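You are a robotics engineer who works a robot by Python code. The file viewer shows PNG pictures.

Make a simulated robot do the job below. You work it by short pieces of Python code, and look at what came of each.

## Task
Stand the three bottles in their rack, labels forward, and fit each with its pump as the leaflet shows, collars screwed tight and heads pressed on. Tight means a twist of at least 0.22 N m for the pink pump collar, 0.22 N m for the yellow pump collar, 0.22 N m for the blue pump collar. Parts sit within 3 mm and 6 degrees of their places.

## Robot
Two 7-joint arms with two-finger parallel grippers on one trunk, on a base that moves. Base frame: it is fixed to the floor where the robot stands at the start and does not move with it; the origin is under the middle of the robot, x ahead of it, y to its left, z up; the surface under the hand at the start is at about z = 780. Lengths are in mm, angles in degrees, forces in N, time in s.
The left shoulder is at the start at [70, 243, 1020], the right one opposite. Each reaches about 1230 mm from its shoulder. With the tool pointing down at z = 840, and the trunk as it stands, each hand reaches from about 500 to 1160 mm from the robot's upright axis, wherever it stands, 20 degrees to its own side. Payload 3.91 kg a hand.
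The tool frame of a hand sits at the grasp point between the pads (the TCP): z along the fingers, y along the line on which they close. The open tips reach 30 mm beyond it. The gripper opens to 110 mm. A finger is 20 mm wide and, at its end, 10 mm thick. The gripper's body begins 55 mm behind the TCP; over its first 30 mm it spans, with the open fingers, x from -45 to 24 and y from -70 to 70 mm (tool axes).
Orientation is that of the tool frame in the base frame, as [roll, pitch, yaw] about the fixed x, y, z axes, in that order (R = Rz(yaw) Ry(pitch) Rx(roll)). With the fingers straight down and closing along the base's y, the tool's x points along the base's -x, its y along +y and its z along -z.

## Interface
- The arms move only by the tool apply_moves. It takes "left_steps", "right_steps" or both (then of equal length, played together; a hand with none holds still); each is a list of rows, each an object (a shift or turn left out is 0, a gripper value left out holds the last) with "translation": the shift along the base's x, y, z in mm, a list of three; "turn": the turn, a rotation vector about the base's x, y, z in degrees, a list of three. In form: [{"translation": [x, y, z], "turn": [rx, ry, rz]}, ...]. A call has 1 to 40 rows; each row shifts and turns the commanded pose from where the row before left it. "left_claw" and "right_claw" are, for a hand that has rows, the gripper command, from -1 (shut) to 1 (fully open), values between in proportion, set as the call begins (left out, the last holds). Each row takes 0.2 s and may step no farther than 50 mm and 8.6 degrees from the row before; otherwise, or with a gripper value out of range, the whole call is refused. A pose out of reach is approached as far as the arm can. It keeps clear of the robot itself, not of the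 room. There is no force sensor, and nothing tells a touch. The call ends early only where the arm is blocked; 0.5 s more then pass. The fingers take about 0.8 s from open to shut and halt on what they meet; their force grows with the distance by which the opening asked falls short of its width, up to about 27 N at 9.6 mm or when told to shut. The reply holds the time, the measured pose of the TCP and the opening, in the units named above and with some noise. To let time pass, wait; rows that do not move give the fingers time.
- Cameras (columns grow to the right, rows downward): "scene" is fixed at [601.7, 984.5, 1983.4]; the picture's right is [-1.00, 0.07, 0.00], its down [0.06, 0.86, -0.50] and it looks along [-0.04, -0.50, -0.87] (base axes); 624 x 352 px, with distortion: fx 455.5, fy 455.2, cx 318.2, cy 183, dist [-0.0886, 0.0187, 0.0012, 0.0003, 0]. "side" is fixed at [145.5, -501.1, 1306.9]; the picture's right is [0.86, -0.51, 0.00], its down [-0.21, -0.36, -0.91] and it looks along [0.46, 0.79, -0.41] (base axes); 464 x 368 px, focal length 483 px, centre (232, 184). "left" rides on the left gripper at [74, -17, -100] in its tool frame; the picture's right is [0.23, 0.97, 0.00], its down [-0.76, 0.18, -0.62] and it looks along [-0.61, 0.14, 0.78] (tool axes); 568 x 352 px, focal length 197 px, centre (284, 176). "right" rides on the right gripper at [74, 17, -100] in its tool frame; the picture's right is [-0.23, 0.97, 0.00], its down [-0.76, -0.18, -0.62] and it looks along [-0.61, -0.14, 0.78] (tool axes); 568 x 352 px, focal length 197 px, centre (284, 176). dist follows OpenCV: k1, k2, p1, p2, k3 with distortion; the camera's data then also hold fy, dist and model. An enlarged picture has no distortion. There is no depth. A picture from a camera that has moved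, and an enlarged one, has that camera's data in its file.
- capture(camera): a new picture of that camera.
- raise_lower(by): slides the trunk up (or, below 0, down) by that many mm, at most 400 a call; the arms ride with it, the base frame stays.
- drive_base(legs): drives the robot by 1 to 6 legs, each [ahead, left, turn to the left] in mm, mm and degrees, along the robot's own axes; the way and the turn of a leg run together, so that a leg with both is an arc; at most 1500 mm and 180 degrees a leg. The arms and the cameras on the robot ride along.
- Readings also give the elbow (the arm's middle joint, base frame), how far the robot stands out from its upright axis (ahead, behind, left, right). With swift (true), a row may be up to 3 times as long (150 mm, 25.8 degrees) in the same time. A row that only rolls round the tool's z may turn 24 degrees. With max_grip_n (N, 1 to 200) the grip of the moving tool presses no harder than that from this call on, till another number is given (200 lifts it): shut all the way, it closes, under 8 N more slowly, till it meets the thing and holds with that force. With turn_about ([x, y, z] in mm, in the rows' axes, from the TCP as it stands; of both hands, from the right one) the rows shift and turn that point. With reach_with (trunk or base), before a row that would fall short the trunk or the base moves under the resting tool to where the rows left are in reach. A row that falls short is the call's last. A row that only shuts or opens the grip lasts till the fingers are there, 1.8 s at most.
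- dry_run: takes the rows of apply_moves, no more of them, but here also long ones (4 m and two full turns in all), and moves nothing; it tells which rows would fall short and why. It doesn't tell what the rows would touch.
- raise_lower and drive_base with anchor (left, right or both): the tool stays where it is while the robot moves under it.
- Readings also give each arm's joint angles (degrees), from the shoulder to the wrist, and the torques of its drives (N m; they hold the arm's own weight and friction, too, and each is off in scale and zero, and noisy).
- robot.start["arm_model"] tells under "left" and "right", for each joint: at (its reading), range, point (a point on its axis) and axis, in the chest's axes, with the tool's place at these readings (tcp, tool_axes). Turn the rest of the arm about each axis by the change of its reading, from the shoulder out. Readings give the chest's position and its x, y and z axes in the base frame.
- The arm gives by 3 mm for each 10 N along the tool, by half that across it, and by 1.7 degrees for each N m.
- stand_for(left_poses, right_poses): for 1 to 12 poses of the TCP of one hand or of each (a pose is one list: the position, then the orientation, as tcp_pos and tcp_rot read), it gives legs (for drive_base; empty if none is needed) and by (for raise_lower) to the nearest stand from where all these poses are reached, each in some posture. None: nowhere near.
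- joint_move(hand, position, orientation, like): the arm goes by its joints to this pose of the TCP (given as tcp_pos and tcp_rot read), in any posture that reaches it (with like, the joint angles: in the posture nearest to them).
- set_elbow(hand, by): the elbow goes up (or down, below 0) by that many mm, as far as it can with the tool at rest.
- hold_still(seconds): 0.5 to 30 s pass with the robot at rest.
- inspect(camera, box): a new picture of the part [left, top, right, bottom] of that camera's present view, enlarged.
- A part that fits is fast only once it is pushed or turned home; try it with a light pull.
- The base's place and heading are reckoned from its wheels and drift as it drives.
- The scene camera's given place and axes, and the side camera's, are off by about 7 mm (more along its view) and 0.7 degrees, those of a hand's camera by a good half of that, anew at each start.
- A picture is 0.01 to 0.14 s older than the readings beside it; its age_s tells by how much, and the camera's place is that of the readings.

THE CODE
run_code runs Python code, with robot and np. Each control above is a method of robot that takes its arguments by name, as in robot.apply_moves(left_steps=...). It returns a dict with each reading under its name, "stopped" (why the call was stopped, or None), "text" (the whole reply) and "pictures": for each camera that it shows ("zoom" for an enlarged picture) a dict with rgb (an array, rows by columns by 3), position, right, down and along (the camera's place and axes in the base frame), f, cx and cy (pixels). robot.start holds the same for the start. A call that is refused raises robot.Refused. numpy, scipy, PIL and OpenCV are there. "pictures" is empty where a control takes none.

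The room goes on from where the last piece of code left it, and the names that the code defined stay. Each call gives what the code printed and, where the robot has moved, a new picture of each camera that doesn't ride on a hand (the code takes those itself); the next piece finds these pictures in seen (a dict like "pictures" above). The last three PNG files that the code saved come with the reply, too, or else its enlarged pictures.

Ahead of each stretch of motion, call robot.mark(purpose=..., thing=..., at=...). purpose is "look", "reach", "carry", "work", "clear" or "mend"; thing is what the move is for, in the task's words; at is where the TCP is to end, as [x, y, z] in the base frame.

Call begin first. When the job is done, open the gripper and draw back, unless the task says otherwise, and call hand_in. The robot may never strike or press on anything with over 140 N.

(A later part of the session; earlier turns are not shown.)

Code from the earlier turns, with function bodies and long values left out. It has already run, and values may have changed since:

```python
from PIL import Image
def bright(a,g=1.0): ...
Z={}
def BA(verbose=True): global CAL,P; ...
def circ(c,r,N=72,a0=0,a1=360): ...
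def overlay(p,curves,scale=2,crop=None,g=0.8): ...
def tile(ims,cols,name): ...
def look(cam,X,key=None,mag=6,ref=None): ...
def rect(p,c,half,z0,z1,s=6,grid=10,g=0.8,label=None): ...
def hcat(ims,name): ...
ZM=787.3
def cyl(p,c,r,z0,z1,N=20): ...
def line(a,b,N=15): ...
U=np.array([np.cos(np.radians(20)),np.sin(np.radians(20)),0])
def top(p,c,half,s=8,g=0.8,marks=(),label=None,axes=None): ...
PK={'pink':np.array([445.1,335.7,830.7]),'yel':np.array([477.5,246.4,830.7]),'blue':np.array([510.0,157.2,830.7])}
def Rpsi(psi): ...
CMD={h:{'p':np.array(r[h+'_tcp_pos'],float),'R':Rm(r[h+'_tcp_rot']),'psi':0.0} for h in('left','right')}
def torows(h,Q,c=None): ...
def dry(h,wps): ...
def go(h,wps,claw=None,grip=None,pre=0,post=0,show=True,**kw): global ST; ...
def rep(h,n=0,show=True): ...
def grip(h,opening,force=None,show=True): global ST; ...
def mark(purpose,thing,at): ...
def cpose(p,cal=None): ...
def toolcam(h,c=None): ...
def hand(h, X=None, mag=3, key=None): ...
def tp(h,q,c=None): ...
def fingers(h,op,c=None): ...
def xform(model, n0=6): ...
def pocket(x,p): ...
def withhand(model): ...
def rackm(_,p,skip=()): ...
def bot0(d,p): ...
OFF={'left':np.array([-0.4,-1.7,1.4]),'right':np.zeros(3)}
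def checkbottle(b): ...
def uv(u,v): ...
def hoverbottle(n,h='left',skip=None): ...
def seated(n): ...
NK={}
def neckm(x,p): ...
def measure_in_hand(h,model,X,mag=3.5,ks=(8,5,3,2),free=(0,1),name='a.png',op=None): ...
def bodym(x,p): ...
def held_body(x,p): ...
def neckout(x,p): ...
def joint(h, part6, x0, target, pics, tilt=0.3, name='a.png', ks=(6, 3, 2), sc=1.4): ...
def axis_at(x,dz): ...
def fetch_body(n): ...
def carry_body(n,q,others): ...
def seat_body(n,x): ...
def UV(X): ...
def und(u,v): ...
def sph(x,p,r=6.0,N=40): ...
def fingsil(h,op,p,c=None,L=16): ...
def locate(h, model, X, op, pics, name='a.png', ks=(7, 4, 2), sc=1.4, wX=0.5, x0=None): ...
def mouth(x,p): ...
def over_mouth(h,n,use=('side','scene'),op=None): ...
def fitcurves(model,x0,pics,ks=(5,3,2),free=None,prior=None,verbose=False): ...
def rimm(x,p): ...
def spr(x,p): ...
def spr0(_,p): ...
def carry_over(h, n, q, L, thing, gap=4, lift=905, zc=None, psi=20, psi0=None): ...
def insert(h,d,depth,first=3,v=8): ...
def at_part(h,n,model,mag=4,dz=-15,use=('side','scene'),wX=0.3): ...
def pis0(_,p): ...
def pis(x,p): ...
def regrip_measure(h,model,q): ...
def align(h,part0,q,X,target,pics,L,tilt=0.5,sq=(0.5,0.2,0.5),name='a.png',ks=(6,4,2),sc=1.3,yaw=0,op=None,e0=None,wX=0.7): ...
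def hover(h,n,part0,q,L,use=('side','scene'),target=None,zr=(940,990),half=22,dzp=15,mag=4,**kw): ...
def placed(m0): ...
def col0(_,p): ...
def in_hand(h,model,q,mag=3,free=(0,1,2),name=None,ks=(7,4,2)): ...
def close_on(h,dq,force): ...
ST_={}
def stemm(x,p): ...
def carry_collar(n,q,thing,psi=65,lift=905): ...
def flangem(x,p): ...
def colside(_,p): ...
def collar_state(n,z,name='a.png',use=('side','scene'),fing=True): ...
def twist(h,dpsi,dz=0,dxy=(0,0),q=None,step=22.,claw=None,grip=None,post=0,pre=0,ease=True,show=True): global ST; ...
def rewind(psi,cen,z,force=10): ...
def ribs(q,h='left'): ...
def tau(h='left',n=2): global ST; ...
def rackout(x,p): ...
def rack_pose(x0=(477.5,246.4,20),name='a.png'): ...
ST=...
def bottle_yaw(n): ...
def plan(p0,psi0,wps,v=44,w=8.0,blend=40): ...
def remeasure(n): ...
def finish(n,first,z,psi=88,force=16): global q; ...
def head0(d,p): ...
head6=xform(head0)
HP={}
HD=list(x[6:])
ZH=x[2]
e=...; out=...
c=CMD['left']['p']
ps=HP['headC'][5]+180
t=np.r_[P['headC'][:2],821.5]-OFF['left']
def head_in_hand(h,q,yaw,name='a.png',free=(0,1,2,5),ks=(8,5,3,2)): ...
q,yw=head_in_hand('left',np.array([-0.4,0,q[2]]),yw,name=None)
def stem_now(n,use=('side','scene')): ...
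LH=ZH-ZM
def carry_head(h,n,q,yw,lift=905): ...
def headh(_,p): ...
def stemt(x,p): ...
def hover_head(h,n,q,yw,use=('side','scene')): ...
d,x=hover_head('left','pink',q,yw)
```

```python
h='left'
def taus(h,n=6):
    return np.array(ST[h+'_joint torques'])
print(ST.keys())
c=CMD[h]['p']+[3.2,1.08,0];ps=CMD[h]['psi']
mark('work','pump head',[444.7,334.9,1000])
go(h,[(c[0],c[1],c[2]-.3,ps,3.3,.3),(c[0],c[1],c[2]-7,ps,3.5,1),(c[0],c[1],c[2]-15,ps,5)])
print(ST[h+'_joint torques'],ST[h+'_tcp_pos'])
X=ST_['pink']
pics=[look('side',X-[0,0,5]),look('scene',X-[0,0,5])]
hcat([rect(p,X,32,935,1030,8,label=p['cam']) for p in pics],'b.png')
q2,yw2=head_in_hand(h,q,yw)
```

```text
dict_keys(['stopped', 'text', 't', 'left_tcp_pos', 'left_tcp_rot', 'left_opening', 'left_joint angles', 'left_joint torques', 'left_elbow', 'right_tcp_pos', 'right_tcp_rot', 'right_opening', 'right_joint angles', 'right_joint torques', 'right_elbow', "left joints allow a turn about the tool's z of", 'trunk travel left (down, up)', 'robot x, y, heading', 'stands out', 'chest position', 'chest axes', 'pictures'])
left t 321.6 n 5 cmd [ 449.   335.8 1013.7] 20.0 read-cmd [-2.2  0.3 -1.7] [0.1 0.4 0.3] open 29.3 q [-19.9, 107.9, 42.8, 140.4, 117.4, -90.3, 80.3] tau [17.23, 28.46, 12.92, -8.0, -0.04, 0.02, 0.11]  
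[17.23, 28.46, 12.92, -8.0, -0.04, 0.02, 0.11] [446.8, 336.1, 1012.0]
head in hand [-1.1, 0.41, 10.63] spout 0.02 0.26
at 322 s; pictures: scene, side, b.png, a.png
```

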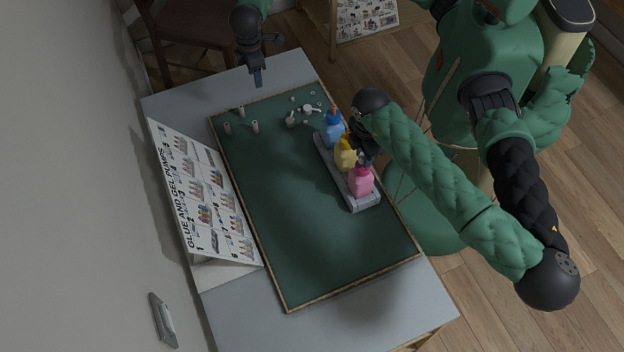

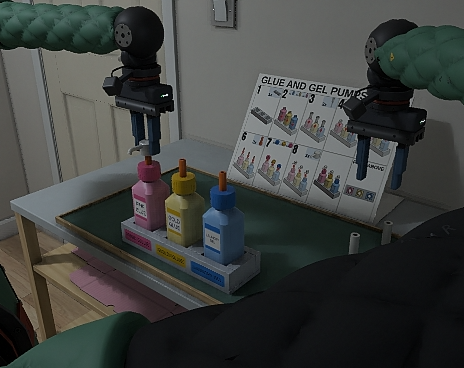

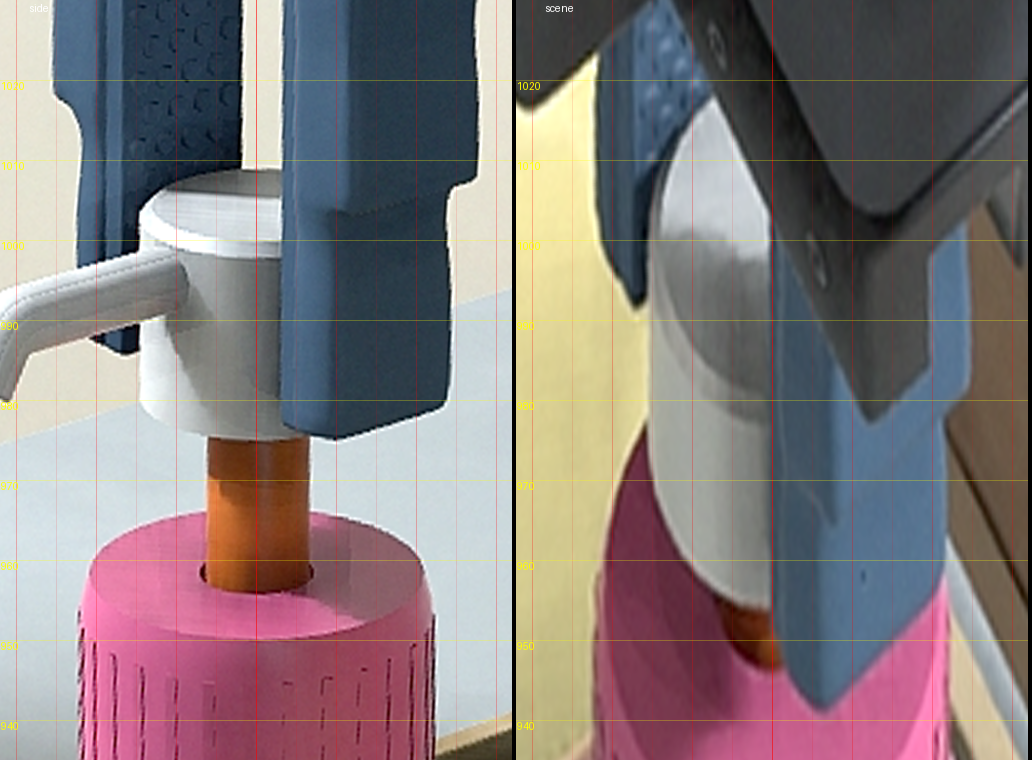

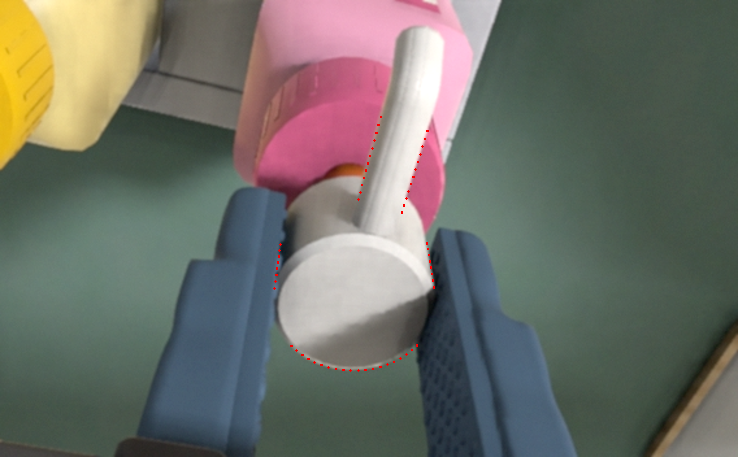

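```python
def head_z(n,p=None,show=None):
    X=ST_[n]
    if p is None: p=look('side',X-[0,0,10])
    im=np.asarray(rect(p,X,32,935,1030,8,label='')).astype(float)
    W=im.shape[1];col=im[:,[W//2-14,W//2-10,W//2-6,W//2+6,W//2+10,W//2+14]].mean(1)
    o=(col[:,0]-col[:,2])/(col.sum(1)+30);z=1030-(np.arange(len(o))+.5)/8
    ok=(o>0.2)&(z<1000)&(z>950)
    i=np.where(ok)[0]
    oo=cpose(p)[0];sl=(oo[2]-980)/(np.linalg.norm(oo[:2]-X[:2])-15)
    return (z[i[0]]+15*sl if len(i) else None),p
print(head_z('pink',pics[0])[0])
c=CMD[h]['p'].copy()
go(h,[(c[0],c[1],c[2]-12,ps,4)])
zz,p=head_z('pink');print(zz, CMD[h]['p'][2]-zz)
hcat([rect(p,ST_['pink'],32,935,1030,8,label=p['cam'])],'b.png')
q2,yw2=head_in_hand(h,q,yw)
```

```text
980.3031172458362
left t 322.8 n 4 cmd [ 449.   335.8 1001.7] 20.0 read-cmd [-3.  -0.7 10. ] [0.2 0.3 0.2] open 29.2 q [-20.1, 108.0, 42.4, 140.3, 116.9, -89.8, 80.2] tau [6.73, 24.95, 3.04, -1.41, -0.2, 0.28, 0.09]  
979.6781172458362 21.979818106209336
head in hand [-1.59, 0.63, 9.45] spout 0.02 0.32
at 323 s; pictures: scene, side, b.png, a.png
```

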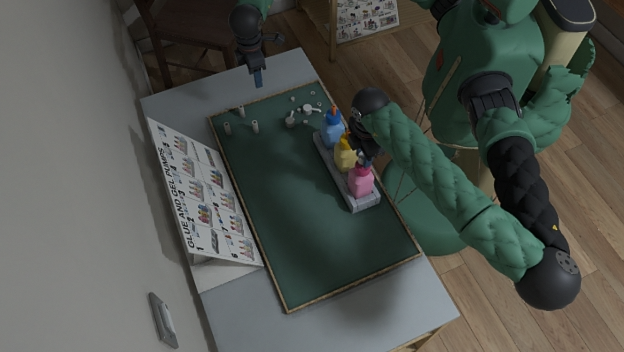

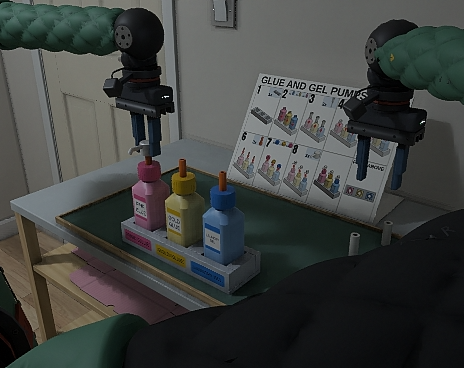

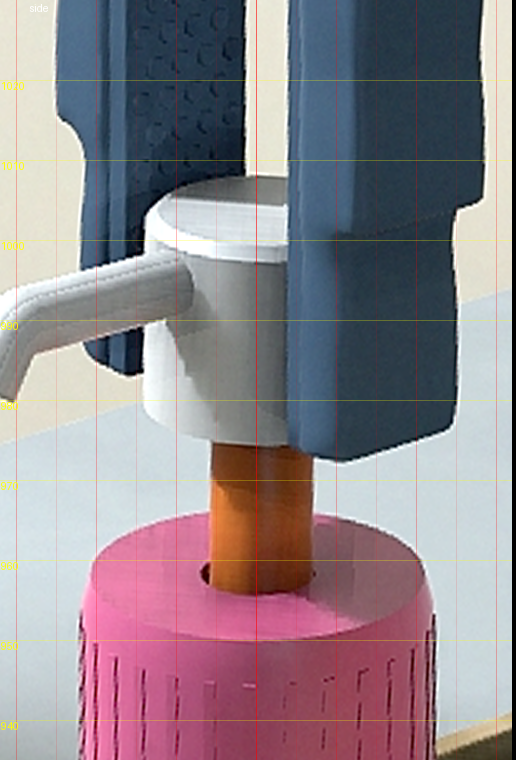

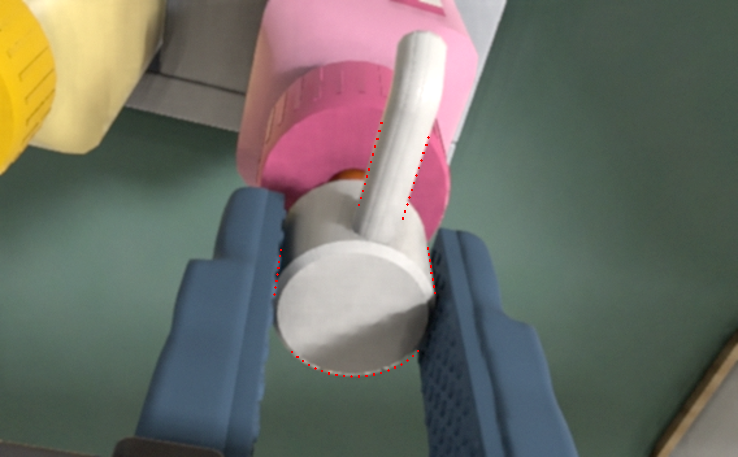

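```python
p1=robot.inspect(camera='side',box=[280,138,340,198])['pictures']['zoom']
p2=robot.inspect(camera='side',box=[325,160,385,220])['pictures']['zoom']
pr=robot.capture(camera='right')['pictures']['right']
hcat([bright(p1['rgb'],.8),bright(p2['rgb'],.8)],'a.png')
Image.fromarray(bright(pr['rgb'],.8)).resize((1136,704)).save('b.png')
print(PK, NK)
```

```text
{'pink': array([445.1, 335.7, 830.7]), 'yel': array([477.5, 246.4, 830.7]), 'blue': array([510. , 157.2, 830.7])} {'pink': array([445. , 335.6, 942.9]), 'yel': array([477.7, 245.9, 943. ]), 'blue': array([510.1, 157. , 943. ])}
at 323 s; pictures: a.png, b.png
```

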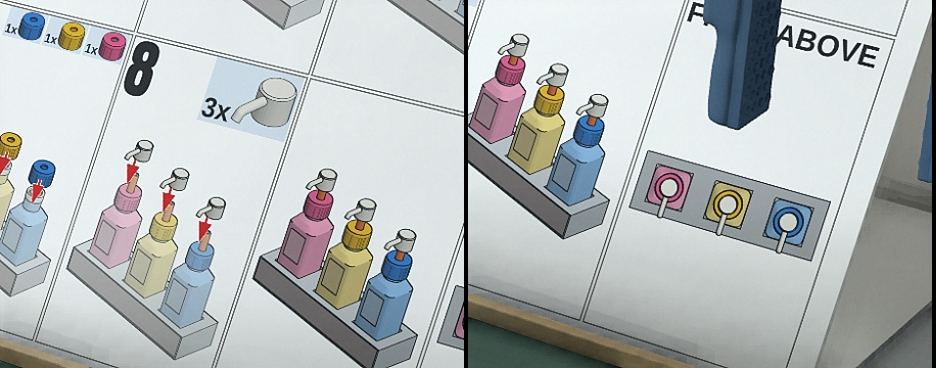

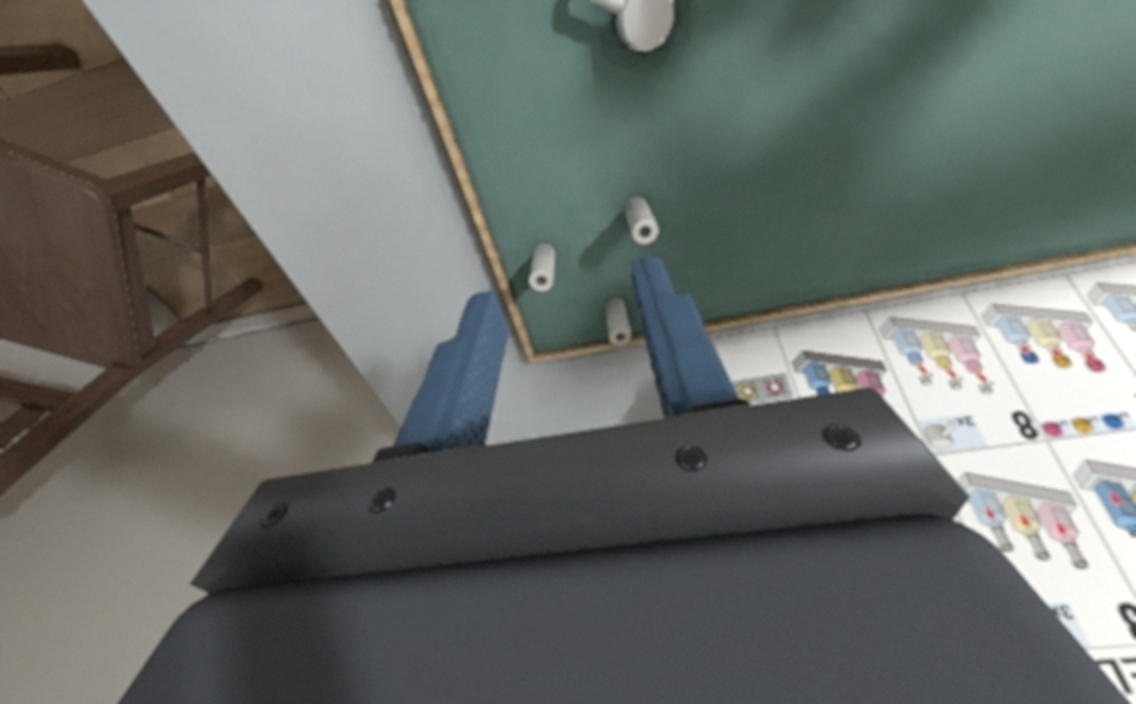

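```python
def avg(cam,box,n=4):
    return np.mean([robot.inspect(camera=cam,box=box)['pictures']['zoom']['rgb'].astype(float) for i in range(n)],0).astype(np.uint8)
a=avg('side',[286,154,316,178]);b=avg('side',[312,156,342,180])
print(a.shape)
a=np.array(Image.fromarray(bright(a,.8)).resize((928,736),Image.BICUBIC));b=np.array(Image.fromarray(bright(b,.8)).resize((928,736),Image.BICUBIC))
hcat([a,b],'a.png')
```

```text
(368, 464, 3)
at 323 s; pictures: a.png
```

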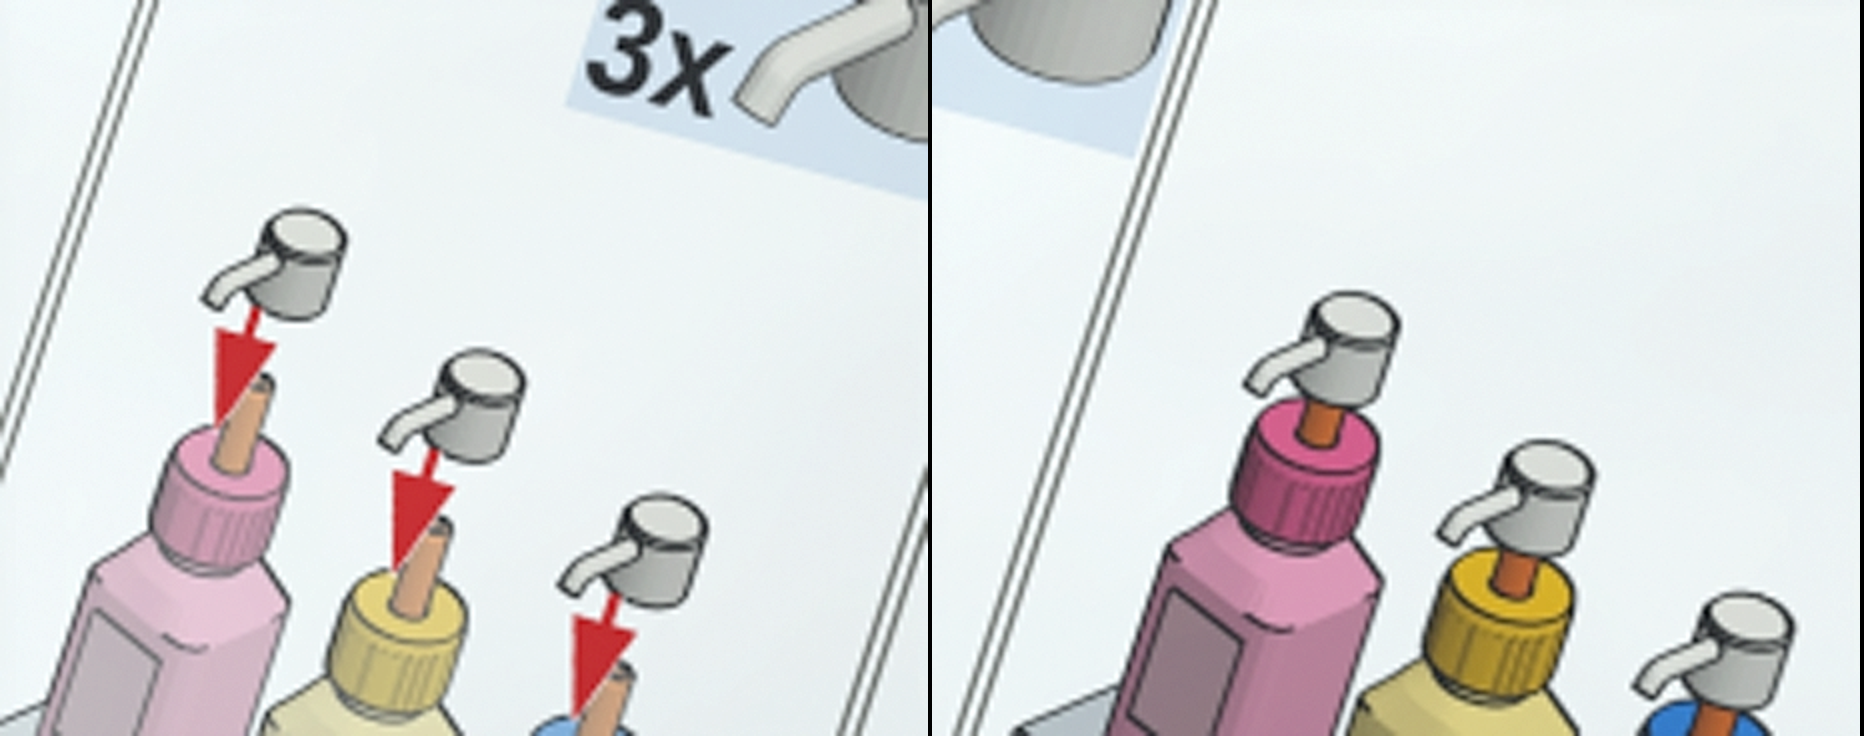

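```python
p_a=look('side',ST_['pink']-[0,0,25])
mark('work','pump head',[444.7,334.9,1015])
c=CMD[h]['p'].copy()
go(h,[(c[0],c[1],1016.2,ps,5)])
p_b=look('side',ST_['pink']-[0,0,25])
print(head_z('pink',p_a)[0],head_z('pink',p_b)[0])
hcat([rect(p,ST_['pink'],32,920,1015,8,label=p['cam']) for p in (p_a,p_b)],'b.png')
q2,yw2=head_in_hand(h,q,yw,None)
```

```text
left t 324.0 n 4 cmd [ 449.   335.8 1016.2] 20.0 read-cmd [-2.2 -0.1 -0.2] [0.1 0.4 0.2] open 29.1 q [-19.4, 108.1, 42.4, 140.2, 117.6, -90.2, 80.2] tau [17.09, 28.03, 12.97, -7.71, -0.11, -0.01, 0.04]  
979.6781172458362 983.6781172458362
head in hand [-1.74, 0.72, 9.54] spout 0.12 0.33
at 324 s; pictures: scene, side, b.png
```

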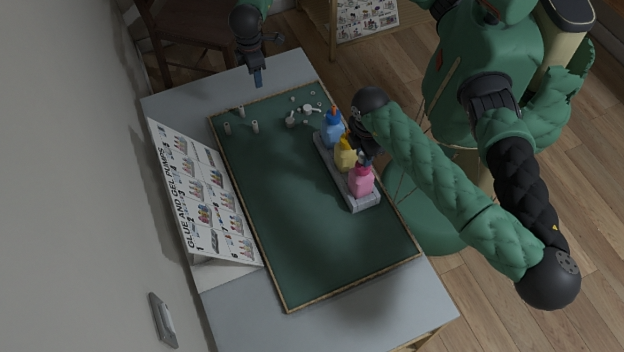

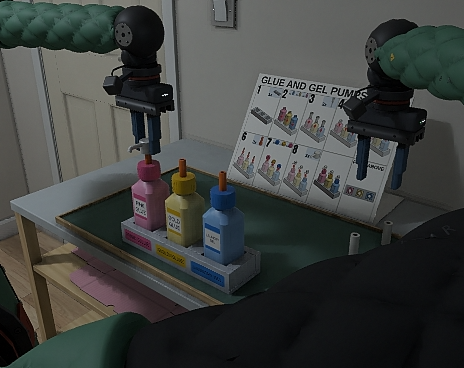

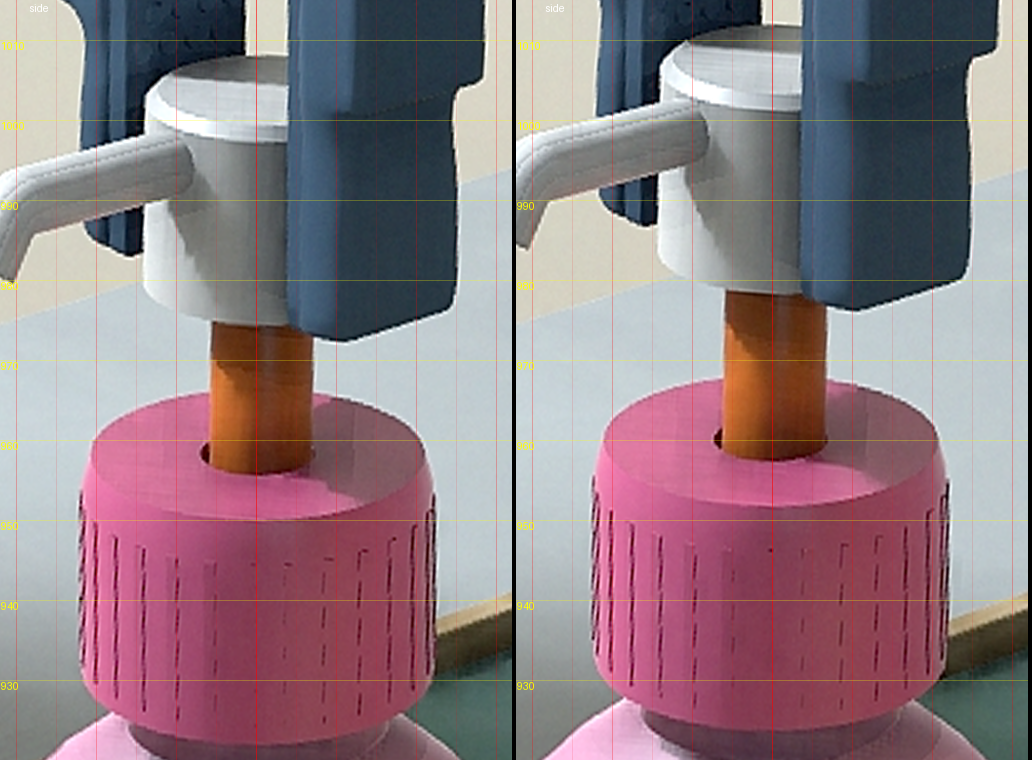

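```python
c=CMD[h]['p'].copy()
mark('work','pump head',[444.7,334.9,1011])
go(h,[(c[0],c[1],1010.5,ps,4)])
mark('clear','pump head',[444.7,334.9,1011])
grip(h,50)
p_c=look('side',ST_['pink']-[0,0,25])
print(head_z('pink',p_c)[0])
hcat([rect(p,ST_['pink'],32,920,1015,8,label=p['cam']) for p in (p_a,p_c)],'b.png')
print(HP,HD,ZH)
```

```text
left t 324.7 n 2 cmd [ 449.   335.8 1010.5] 20.0 read-cmd [-2.8  0.8  0.3] [0.1 0.4 0.2] open 29.1 q [-19.6, 108.0, 42.1, 140.4, 117.2, -89.9, 80.2] tau [15.58, 27.8, 11.11, -7.52, -0.17, 0.05, 0.12]  
left t 325.3 n 1 cmd [ 449.   335.8 1010.5] 20.0 read-cmd [-2.1  0.4 -0.3] [ 0.1 -0.   0.3] open 50.1 q [-19.5, 107.8, 42.0, 140.7, 116.7, -89.7, 80.3] tau [16.92, 28.69, 12.82, -7.18, 0.06, 0.02, 0.15]  
979.8031172458362
{'headA': array([640.4,  53.5, 811.1,   0. ,   0. , 257.1]), 'headB': array([580.8,   4.1, 811.1,   0. ,   0. , 165.6]), 'headC': array([593.8, 512.4, 811.1,   0. ,   0. , -53.8])} [np.float64(-6.013996387843636), np.float64(-0.003201061014012243), np.float64(3.9579315646658957)] 811.0676108867307
at 325 s; pictures: scene, side, b.png
```

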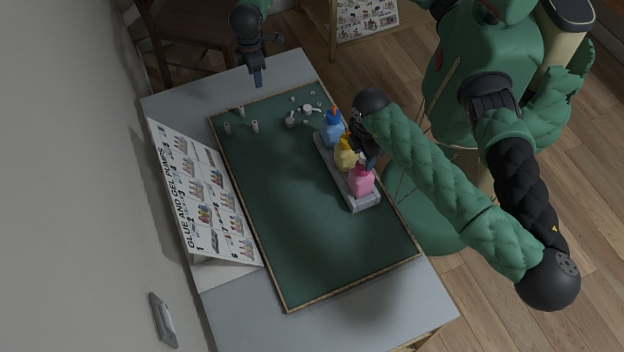

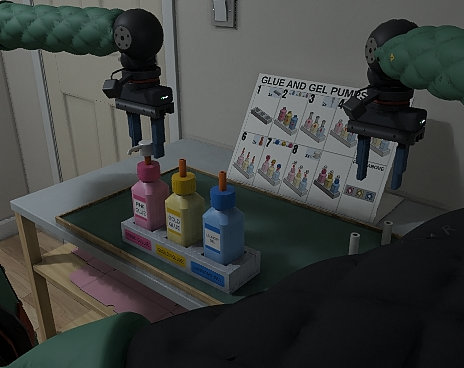

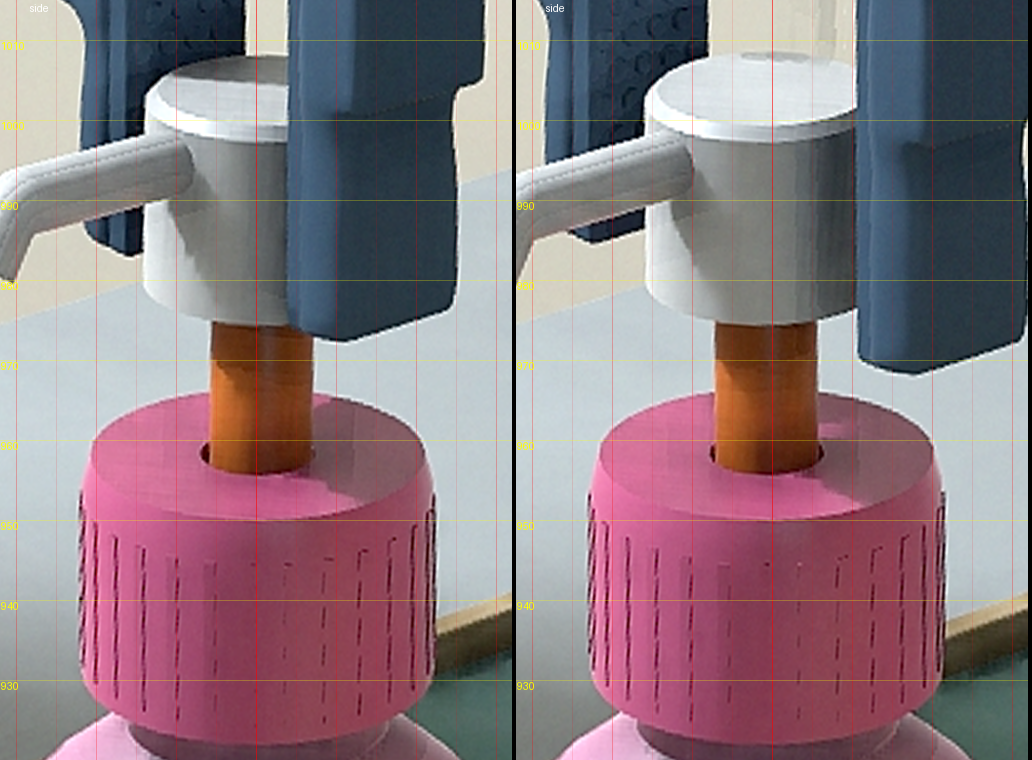

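```python
def go2(wl,wr,clawl=None,clawr=None):
    global ST
    Ql=plan(CMD['left']['p'],CMD['left']['psi'],wl);Qr=plan(CMD['right']['p'],CMD['right']['psi'],wr);N=max(len(Ql),len(Qr))
    Ql=np.vstack([Ql]+[Ql[-1]]*(N-len(Ql)));Qr=np.vstack([Qr]+[Qr[-1]]*(N-len(Qr)))
    rl,cl=torows('left',Ql);rr,cr=torows('right',Qr);a={'left_steps':rl,'right_steps':rr}
    if clawl is not None: a['left_claw']=clawl/55.-1
    if clawr is not None: a['right_claw']=clawr/55.-1
    ST=robot.apply_moves(**a);CMD['left'].update(cl);CMD['right'].update(cr);rep('left',N);rep('right',N)
c=CMD['left']['p'].copy()
wl=[(c[0],c[1],1075,20,30,25),(540,540,1060,20,44,50),(557,600,960,20,40)]
A=HP['headA'];psA=A[5]-180;tA=np.r_[A[:2],858]-OFF['right']
wr=[(tA[0]+8,tA[1]-3,905,psA-6,40,30),(*tA,psA,22)]
print(dry('left',wl));print(dry('right',wr+[(tA[0],tA[1],821,psA)]))
print(plan(CMD['left']['p'],CMD['left']['psi'],wl).round(0))
```

```text
every row is in reach
every row is in reach
[[ 449.  336. 1020.   20.]
 [ 449.  336. 1047.   20.]
 [ 455.  348. 1072.   20.]
 [ 471.  386. 1071.   20.]
 [ 488.  423. 1069.   20.]
 [ 505.  461. 1066.   20.]
 [ 522.  499. 1063.   20.]
 [ 536.  534. 1051.   20.]
 [ 546.  561. 1025.   20.]
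 [ 551.  580.  993.   20.]
 [ 556.  595.  968.   20.]
 [ 557.  600.  960.   20.]]
at 325 s; pictures: scene, side
```

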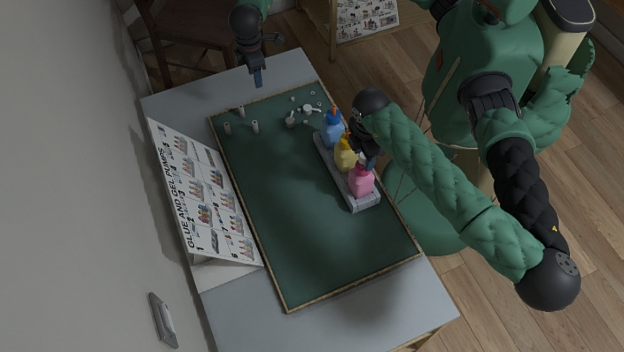

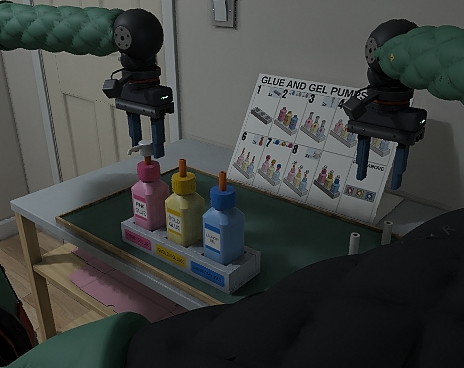

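```python
mark('clear','pump head',[557,600,960])
go('left',wl)
h='right'
mark('reach','pump head',[A[0],A[1],821.5])
go(h,wr,claw=46)
q,yw=head_in_hand(h,[0,0,858-ZH],0)
pics=[look(k,np.r_[A[:2],815]) for k in ('side','scene')]
tile([bright(p['rgb'],.8) for p in pics],2,'b.png')
```

```text
left t 328.3 n 12 cmd [557. 600. 960.] 20.0 read-cmd [-2.9 -0.9 -0.8] [0.2 0.2 0.3] open 50.1 q [-18.5, 88.7, 35.4, 117.0, 96.4, -105.2, 47.5] tau [17.36, 38.15, 17.14, -1.36, -0.08, 0.0, 0.1]  
right t 330.6 n 10 cmd [641.9  54.  857.4] 77.1 read-cmd [-1.3 -0.1  1.4] [-0.2 -0.1 -0.2] open 46.3 q [101.2, 25.7, -97.9, 113.3, -82.4, 83.3, -170.4] tau [49.16, 0.78, 17.81, -3.15, -1.05, -0.32, 0.27]  
head in hand [0.25, 1.07, 47.38] spout 0.27 0.23
at 331 s; pictures: scene, side, a.png, b.png
```

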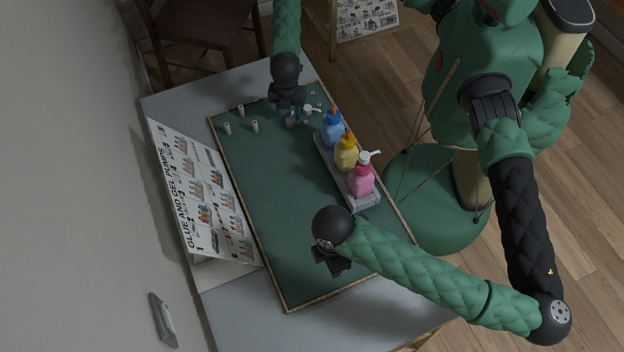

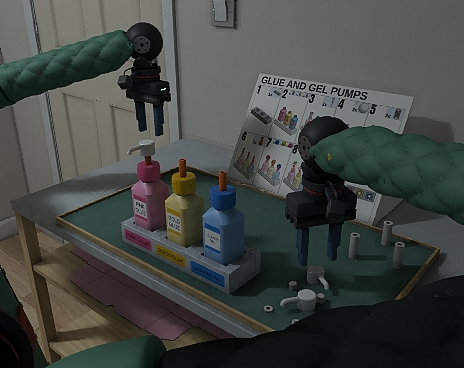

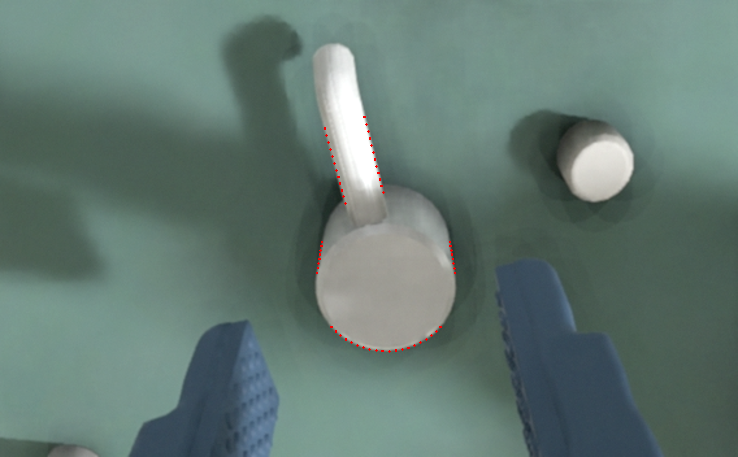

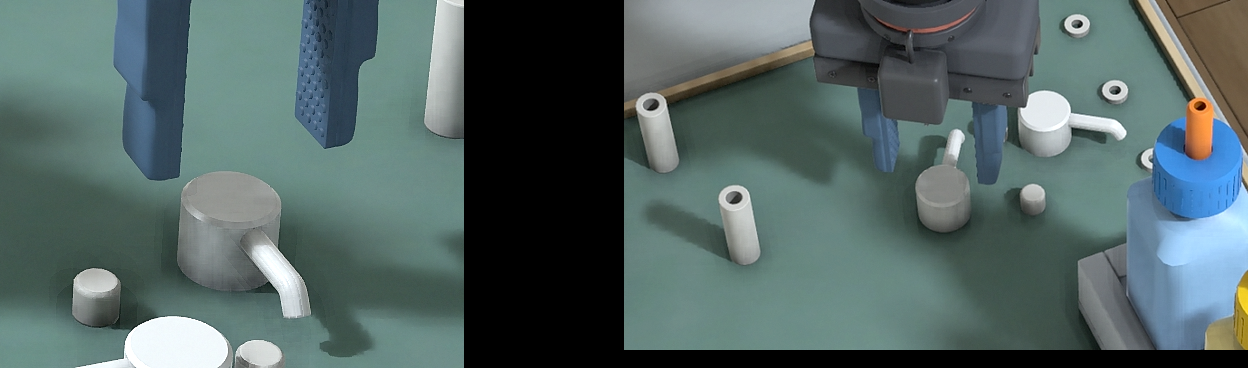

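```python
def pick_head(h,q):
    c=CMD[h]['p']+CMD[h]['R']@np.array([q[0],q[1],q[2]-10.2]);ps=CMD[h]['psi']
    go(h,[(*c,ps,14)])
    grip(h,0,26)
pick_head(h,q)
q,yw=head_in_hand(h,[0,0,10.2],yw)
stem_now('yel')
```

```text
right t 331.8 n 4 cmd [640.8  54.  820.2] 77.1 read-cmd [ 1.2 -0.2  2.5] [-0.2  0.  -0.2] open 46.3 q [99.2, 25.4, -99.8, 113.4, -85.2, 81.3, -169.9] tau [49.04, 0.17, 18.02, -2.95, -1.03, -0.27, 0.27]  
right t 332.5 n 1 cmd [640.8  54.  820.2] 77.1 read-cmd [ 0.1 -0.8  2.1] [ 0.2  0.1 -0.2] open 29.2 q [99.1, 25.6, -99.6, 113.5, -85.2, 81.1, -169.9] tau [48.98, -0.05, 16.27, -2.26, -0.92, -0.28, 0.26]  
head in hand [0.58, 0.16, 11.11] spout 0.65 0.19
yel stem [476.71, 246.41, 990.77] 0.26
at 333 s; pictures: scene, side, a.png
```

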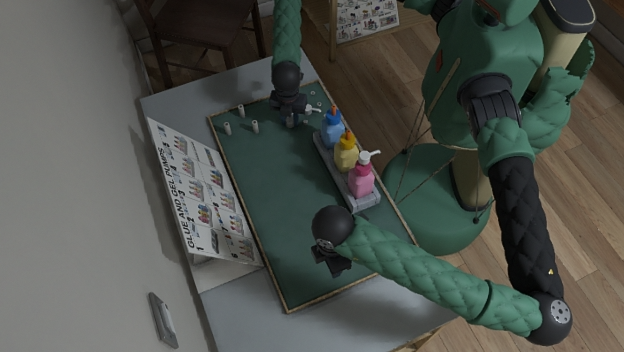

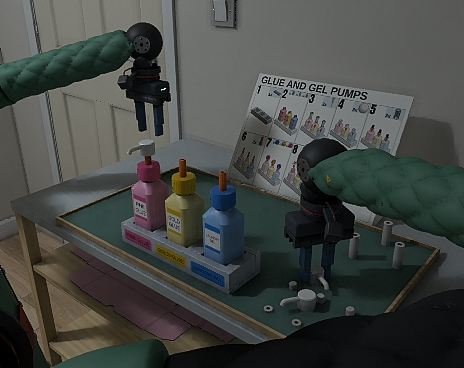

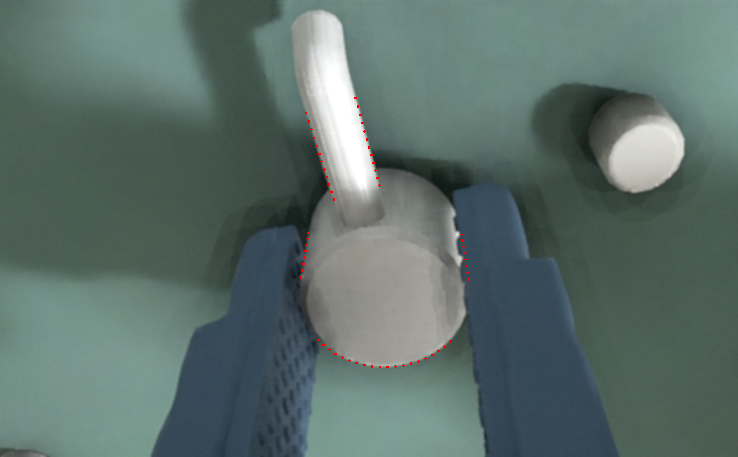

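```python
def clearance(h,wps,q=None,opening=30,skip=()):
    Q=plan(CMD[h]['p'],CMD[h]['psi'],wps);Q=np.vstack([np.r_[CMD[h]['p'],CMD[h]['psi']],Q]);Q=np.vstack([Q[i]+(Q[i+1]-Q[i])*t for i in range(len(Q)-1) for t in (0,.25,.5,.75)])
    pts=[(x,s*y,z) for x in (-10,10) for s in (-1,1) for y in (opening/2,opening/2+14) for z in (30,10,-10,-30)]
    pts+=[(x,y,-55) for x in (-45,-10,24) for y in (-70,-35,0,35,70)]+[(x,y,-78) for x in (50,75,100) for y in (-40,0,40)]
    if q is not None: pts+=[(15*np.cos(a),15*np.sin(a),q[2]+24) for a in np.arange(0,6.28,.5)]+[(x,0,q[2]+22) for x in (25,35,48)]
    pts=np.array(pts,float);W=np.array([k[:3]+OFF[h]+pts@Rpsi(k[3]).T for k in Q]).reshape(-1,3);out={}
    for n in ('pink','yel','blue'):
        if n in skip: continue
        r=np.linalg.norm(W[:,:2]-ST_[n][:2],axis=1);cy=[(7,991),(23,959),(42,920)]+([(15,1004)] if n in ON else [])
        dd=[np.hypot(np.maximum(r-a,0),np.maximum(W[:,2]-b,0)).min() for a,b in cy]
        if n in ON:
            for s in (25,35,45): dd.append(np.hypot(np.maximum(np.linalg.norm(W[:,:2]-(ST_[n][:2]-s*np.array(U)[:2]),axis=1)-5,0),np.maximum(W[:,2]-1000,0)).min())
        out[n]=round(min(dd),1)
    return out,len(Q)//4
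ON={'pink'}
c=CMD[h]['p'];psi=20-yw;t=ST_['yel']+[0,0,5+LH]-Rpsi(psi)@np.array([q[0],0,q[2]])-OFF[h];p0=CMD[h]['psi']
w=[(c[0],c[1],900,p0+(psi-p0)*.1,32,40),(585,175,1062,psi+(p0-psi)*.15,46,45),(t[0],t[1],1054,psi,34,14),(*t,psi,14)]
print(t,clearance(h,w,q),dry(h,w))
cl,_=clearance(h,w,q)
if cl['blue']>25 and cl['pink']>25:
    mark('carry','pump head',t-[0,0,16]);go(h,w)
    d,x=hover_head(h,'yel',q,yw)
```

```text
[ 478.8  247.1 1030.1] ({'pink': np.float64(50.6), 'yel': np.float64(10.1), 'blue': np.float64(32.6)}, 14) every row is in reach
right t 335.9 n 14 cmd [ 478.8  247.1 1030.1] 19.3 read-cmd [-1.4 -0.4  1.6] [ 0.1 -0.2 -0. ] open 29.2 q [119.5, 5.0, -91.3, 109.6, -62.2, 81.6, -96.9] tau [42.97, 8.77, 15.82, -7.21, -0.79, -0.37, 0.28]  
hand err [-1.52, -0.48, 1.91] [-0.02, 0.04, 0.11] in tool [0.28, 0.05, 11.03] tilt [-0.07, 0.42] bottom [476.78, 246.55, 997.16] target moved [0.08, 0.02] 0.46
shift [0.01, -0.12, -6.39]
at 336 s; pictures: scene, side, a.png, b.png
```

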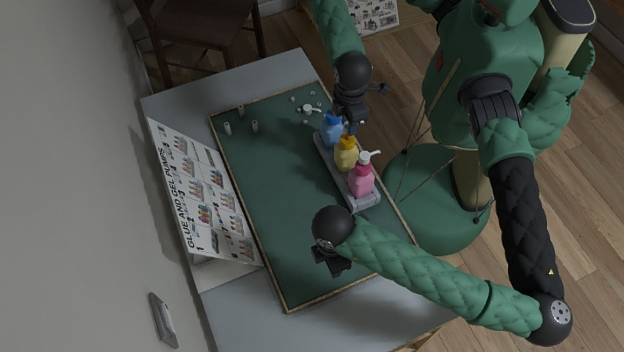

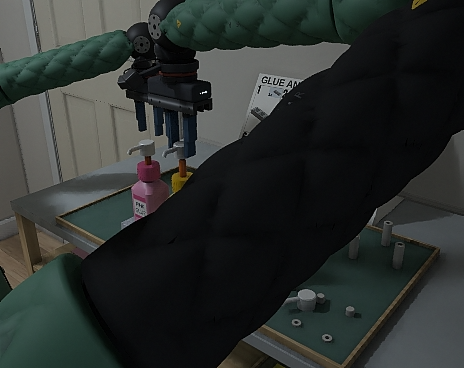

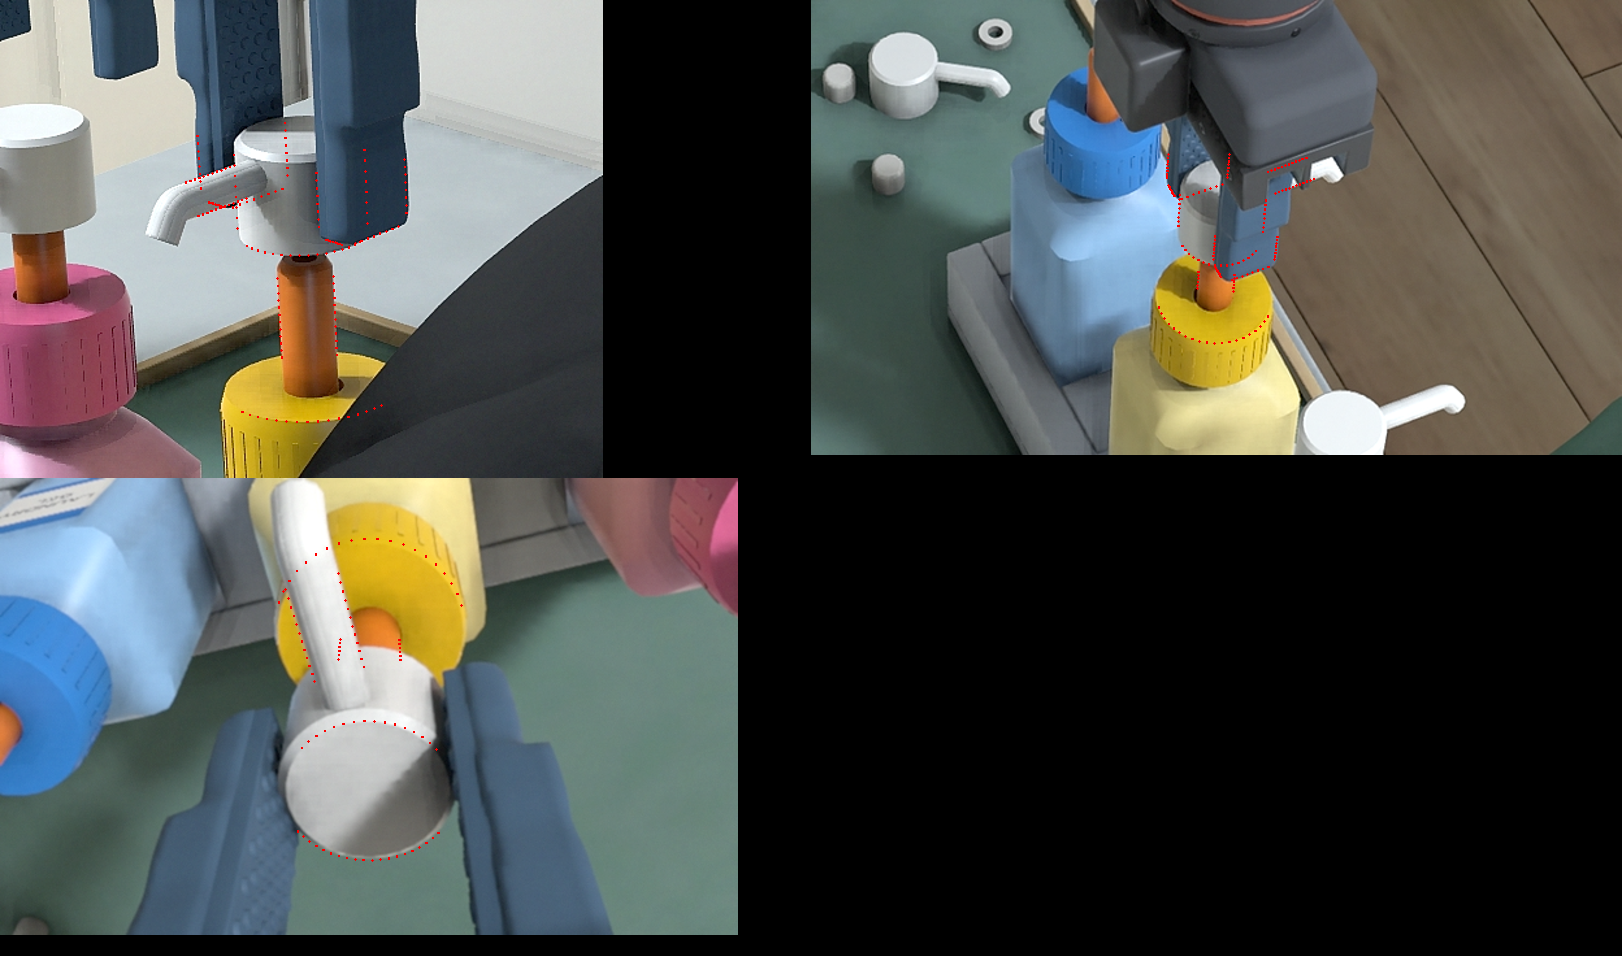

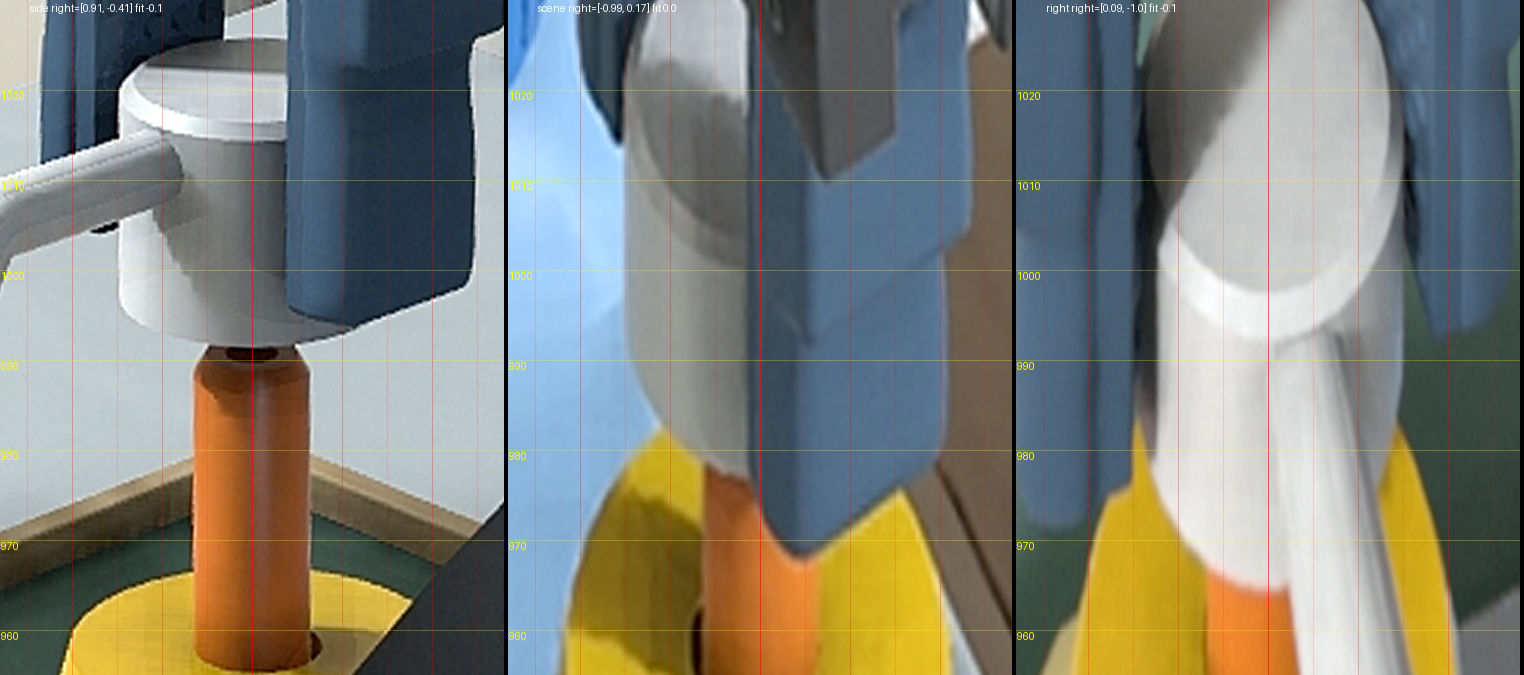

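```python
def press_head(h,n,d,over=10.5):
    c=CMD[h]['p']+[d[0],d[1],0];ps=CMD[h]['psi'];zh=c[2]+d[2]-11.1
    mark('work','pump head',[*ST_[n][:2],zh])
    go(h,[(c[0],c[1],c[2]-1,ps,4,.5),(c[0],c[1],c[2]+d[2]-4,ps,5,1),(c[0],c[1],zh-over,ps,6)]);return zh
zh=press_head(h,'yel',d)
p_a=look('side',ST_['yel']-[0,0,25]);print(zh,head_z('yel',p_a)[0])
hcat([rect(p,ST_['yel'],32,920,1015,8,label=p['cam']) for p in (p_a,)],'b.png')
q2,yw2=head_in_hand(h,q,yw,None)
```

```text
right t 337.5 n 6 cmd [ 478.8  247.  1002.1] 19.3 read-cmd [-1.1 -0.1 13.6] [ 0.2 -0.  -0. ] open 29.2 q [118.1, 4.8, -92.1, 110.3, -63.8, 80.5, -96.4] tau [32.81, 2.02, 4.08, -2.61, -1.11, -0.37, 0.06]  
1012.56453065859 979.1686068961851
head in hand [-0.18, -0.27, 12.56] spout 0.47 0.44
at 338 s; pictures: scene, side, b.png
```

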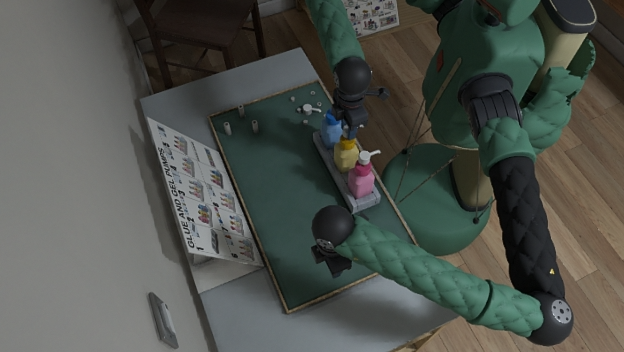

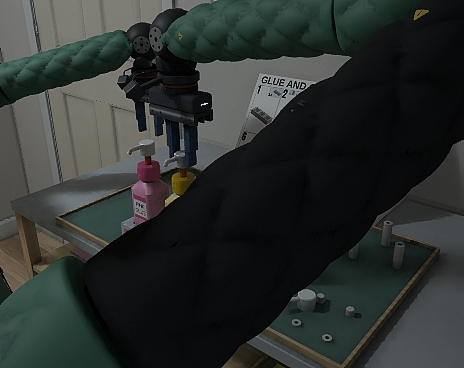

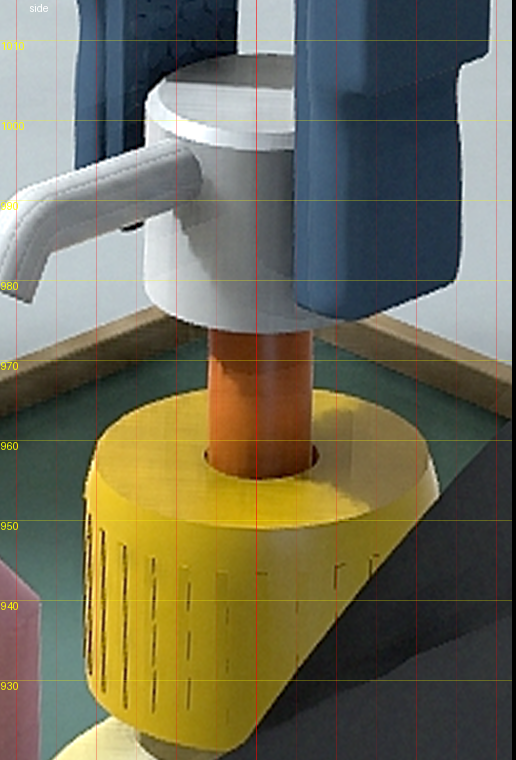

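```python
c=CMD[h]['p'].copy();ps=CMD[h]['psi']
mark('work','pump head',[*ST_['yel'][:2],zh+5])
go(h,[(c[0],c[1],zh+5.5,ps,6)])
p_b=look('side',ST_['yel']-[0,0,25]);print(head_z('yel',p_b)[0])
hcat([rect(p,ST_['yel'],32,920,1015,8,label=p['cam']) for p in (p_a,p_b)],'b.png')
q2,yw2=head_in_hand(h,q2,yw,None)
```

```text
right t 338.6 n 3 cmd [ 478.8  247.  1018.1] 19.3 read-cmd [-1.2 -1.4  1.6] [ 0.1  0.  -0. ] open 29.6 q [118.5, 4.9, -91.6, 110.3, -63.4, 81.2, -96.3] tau [42.71, 9.46, 16.55, -6.24, -0.97, -0.3, 0.25]  
984.5436068961851
head in hand [-0.5, -0.35, 12.68] spout 0.43 0.32
at 339 s; pictures: scene, side, b.png
```

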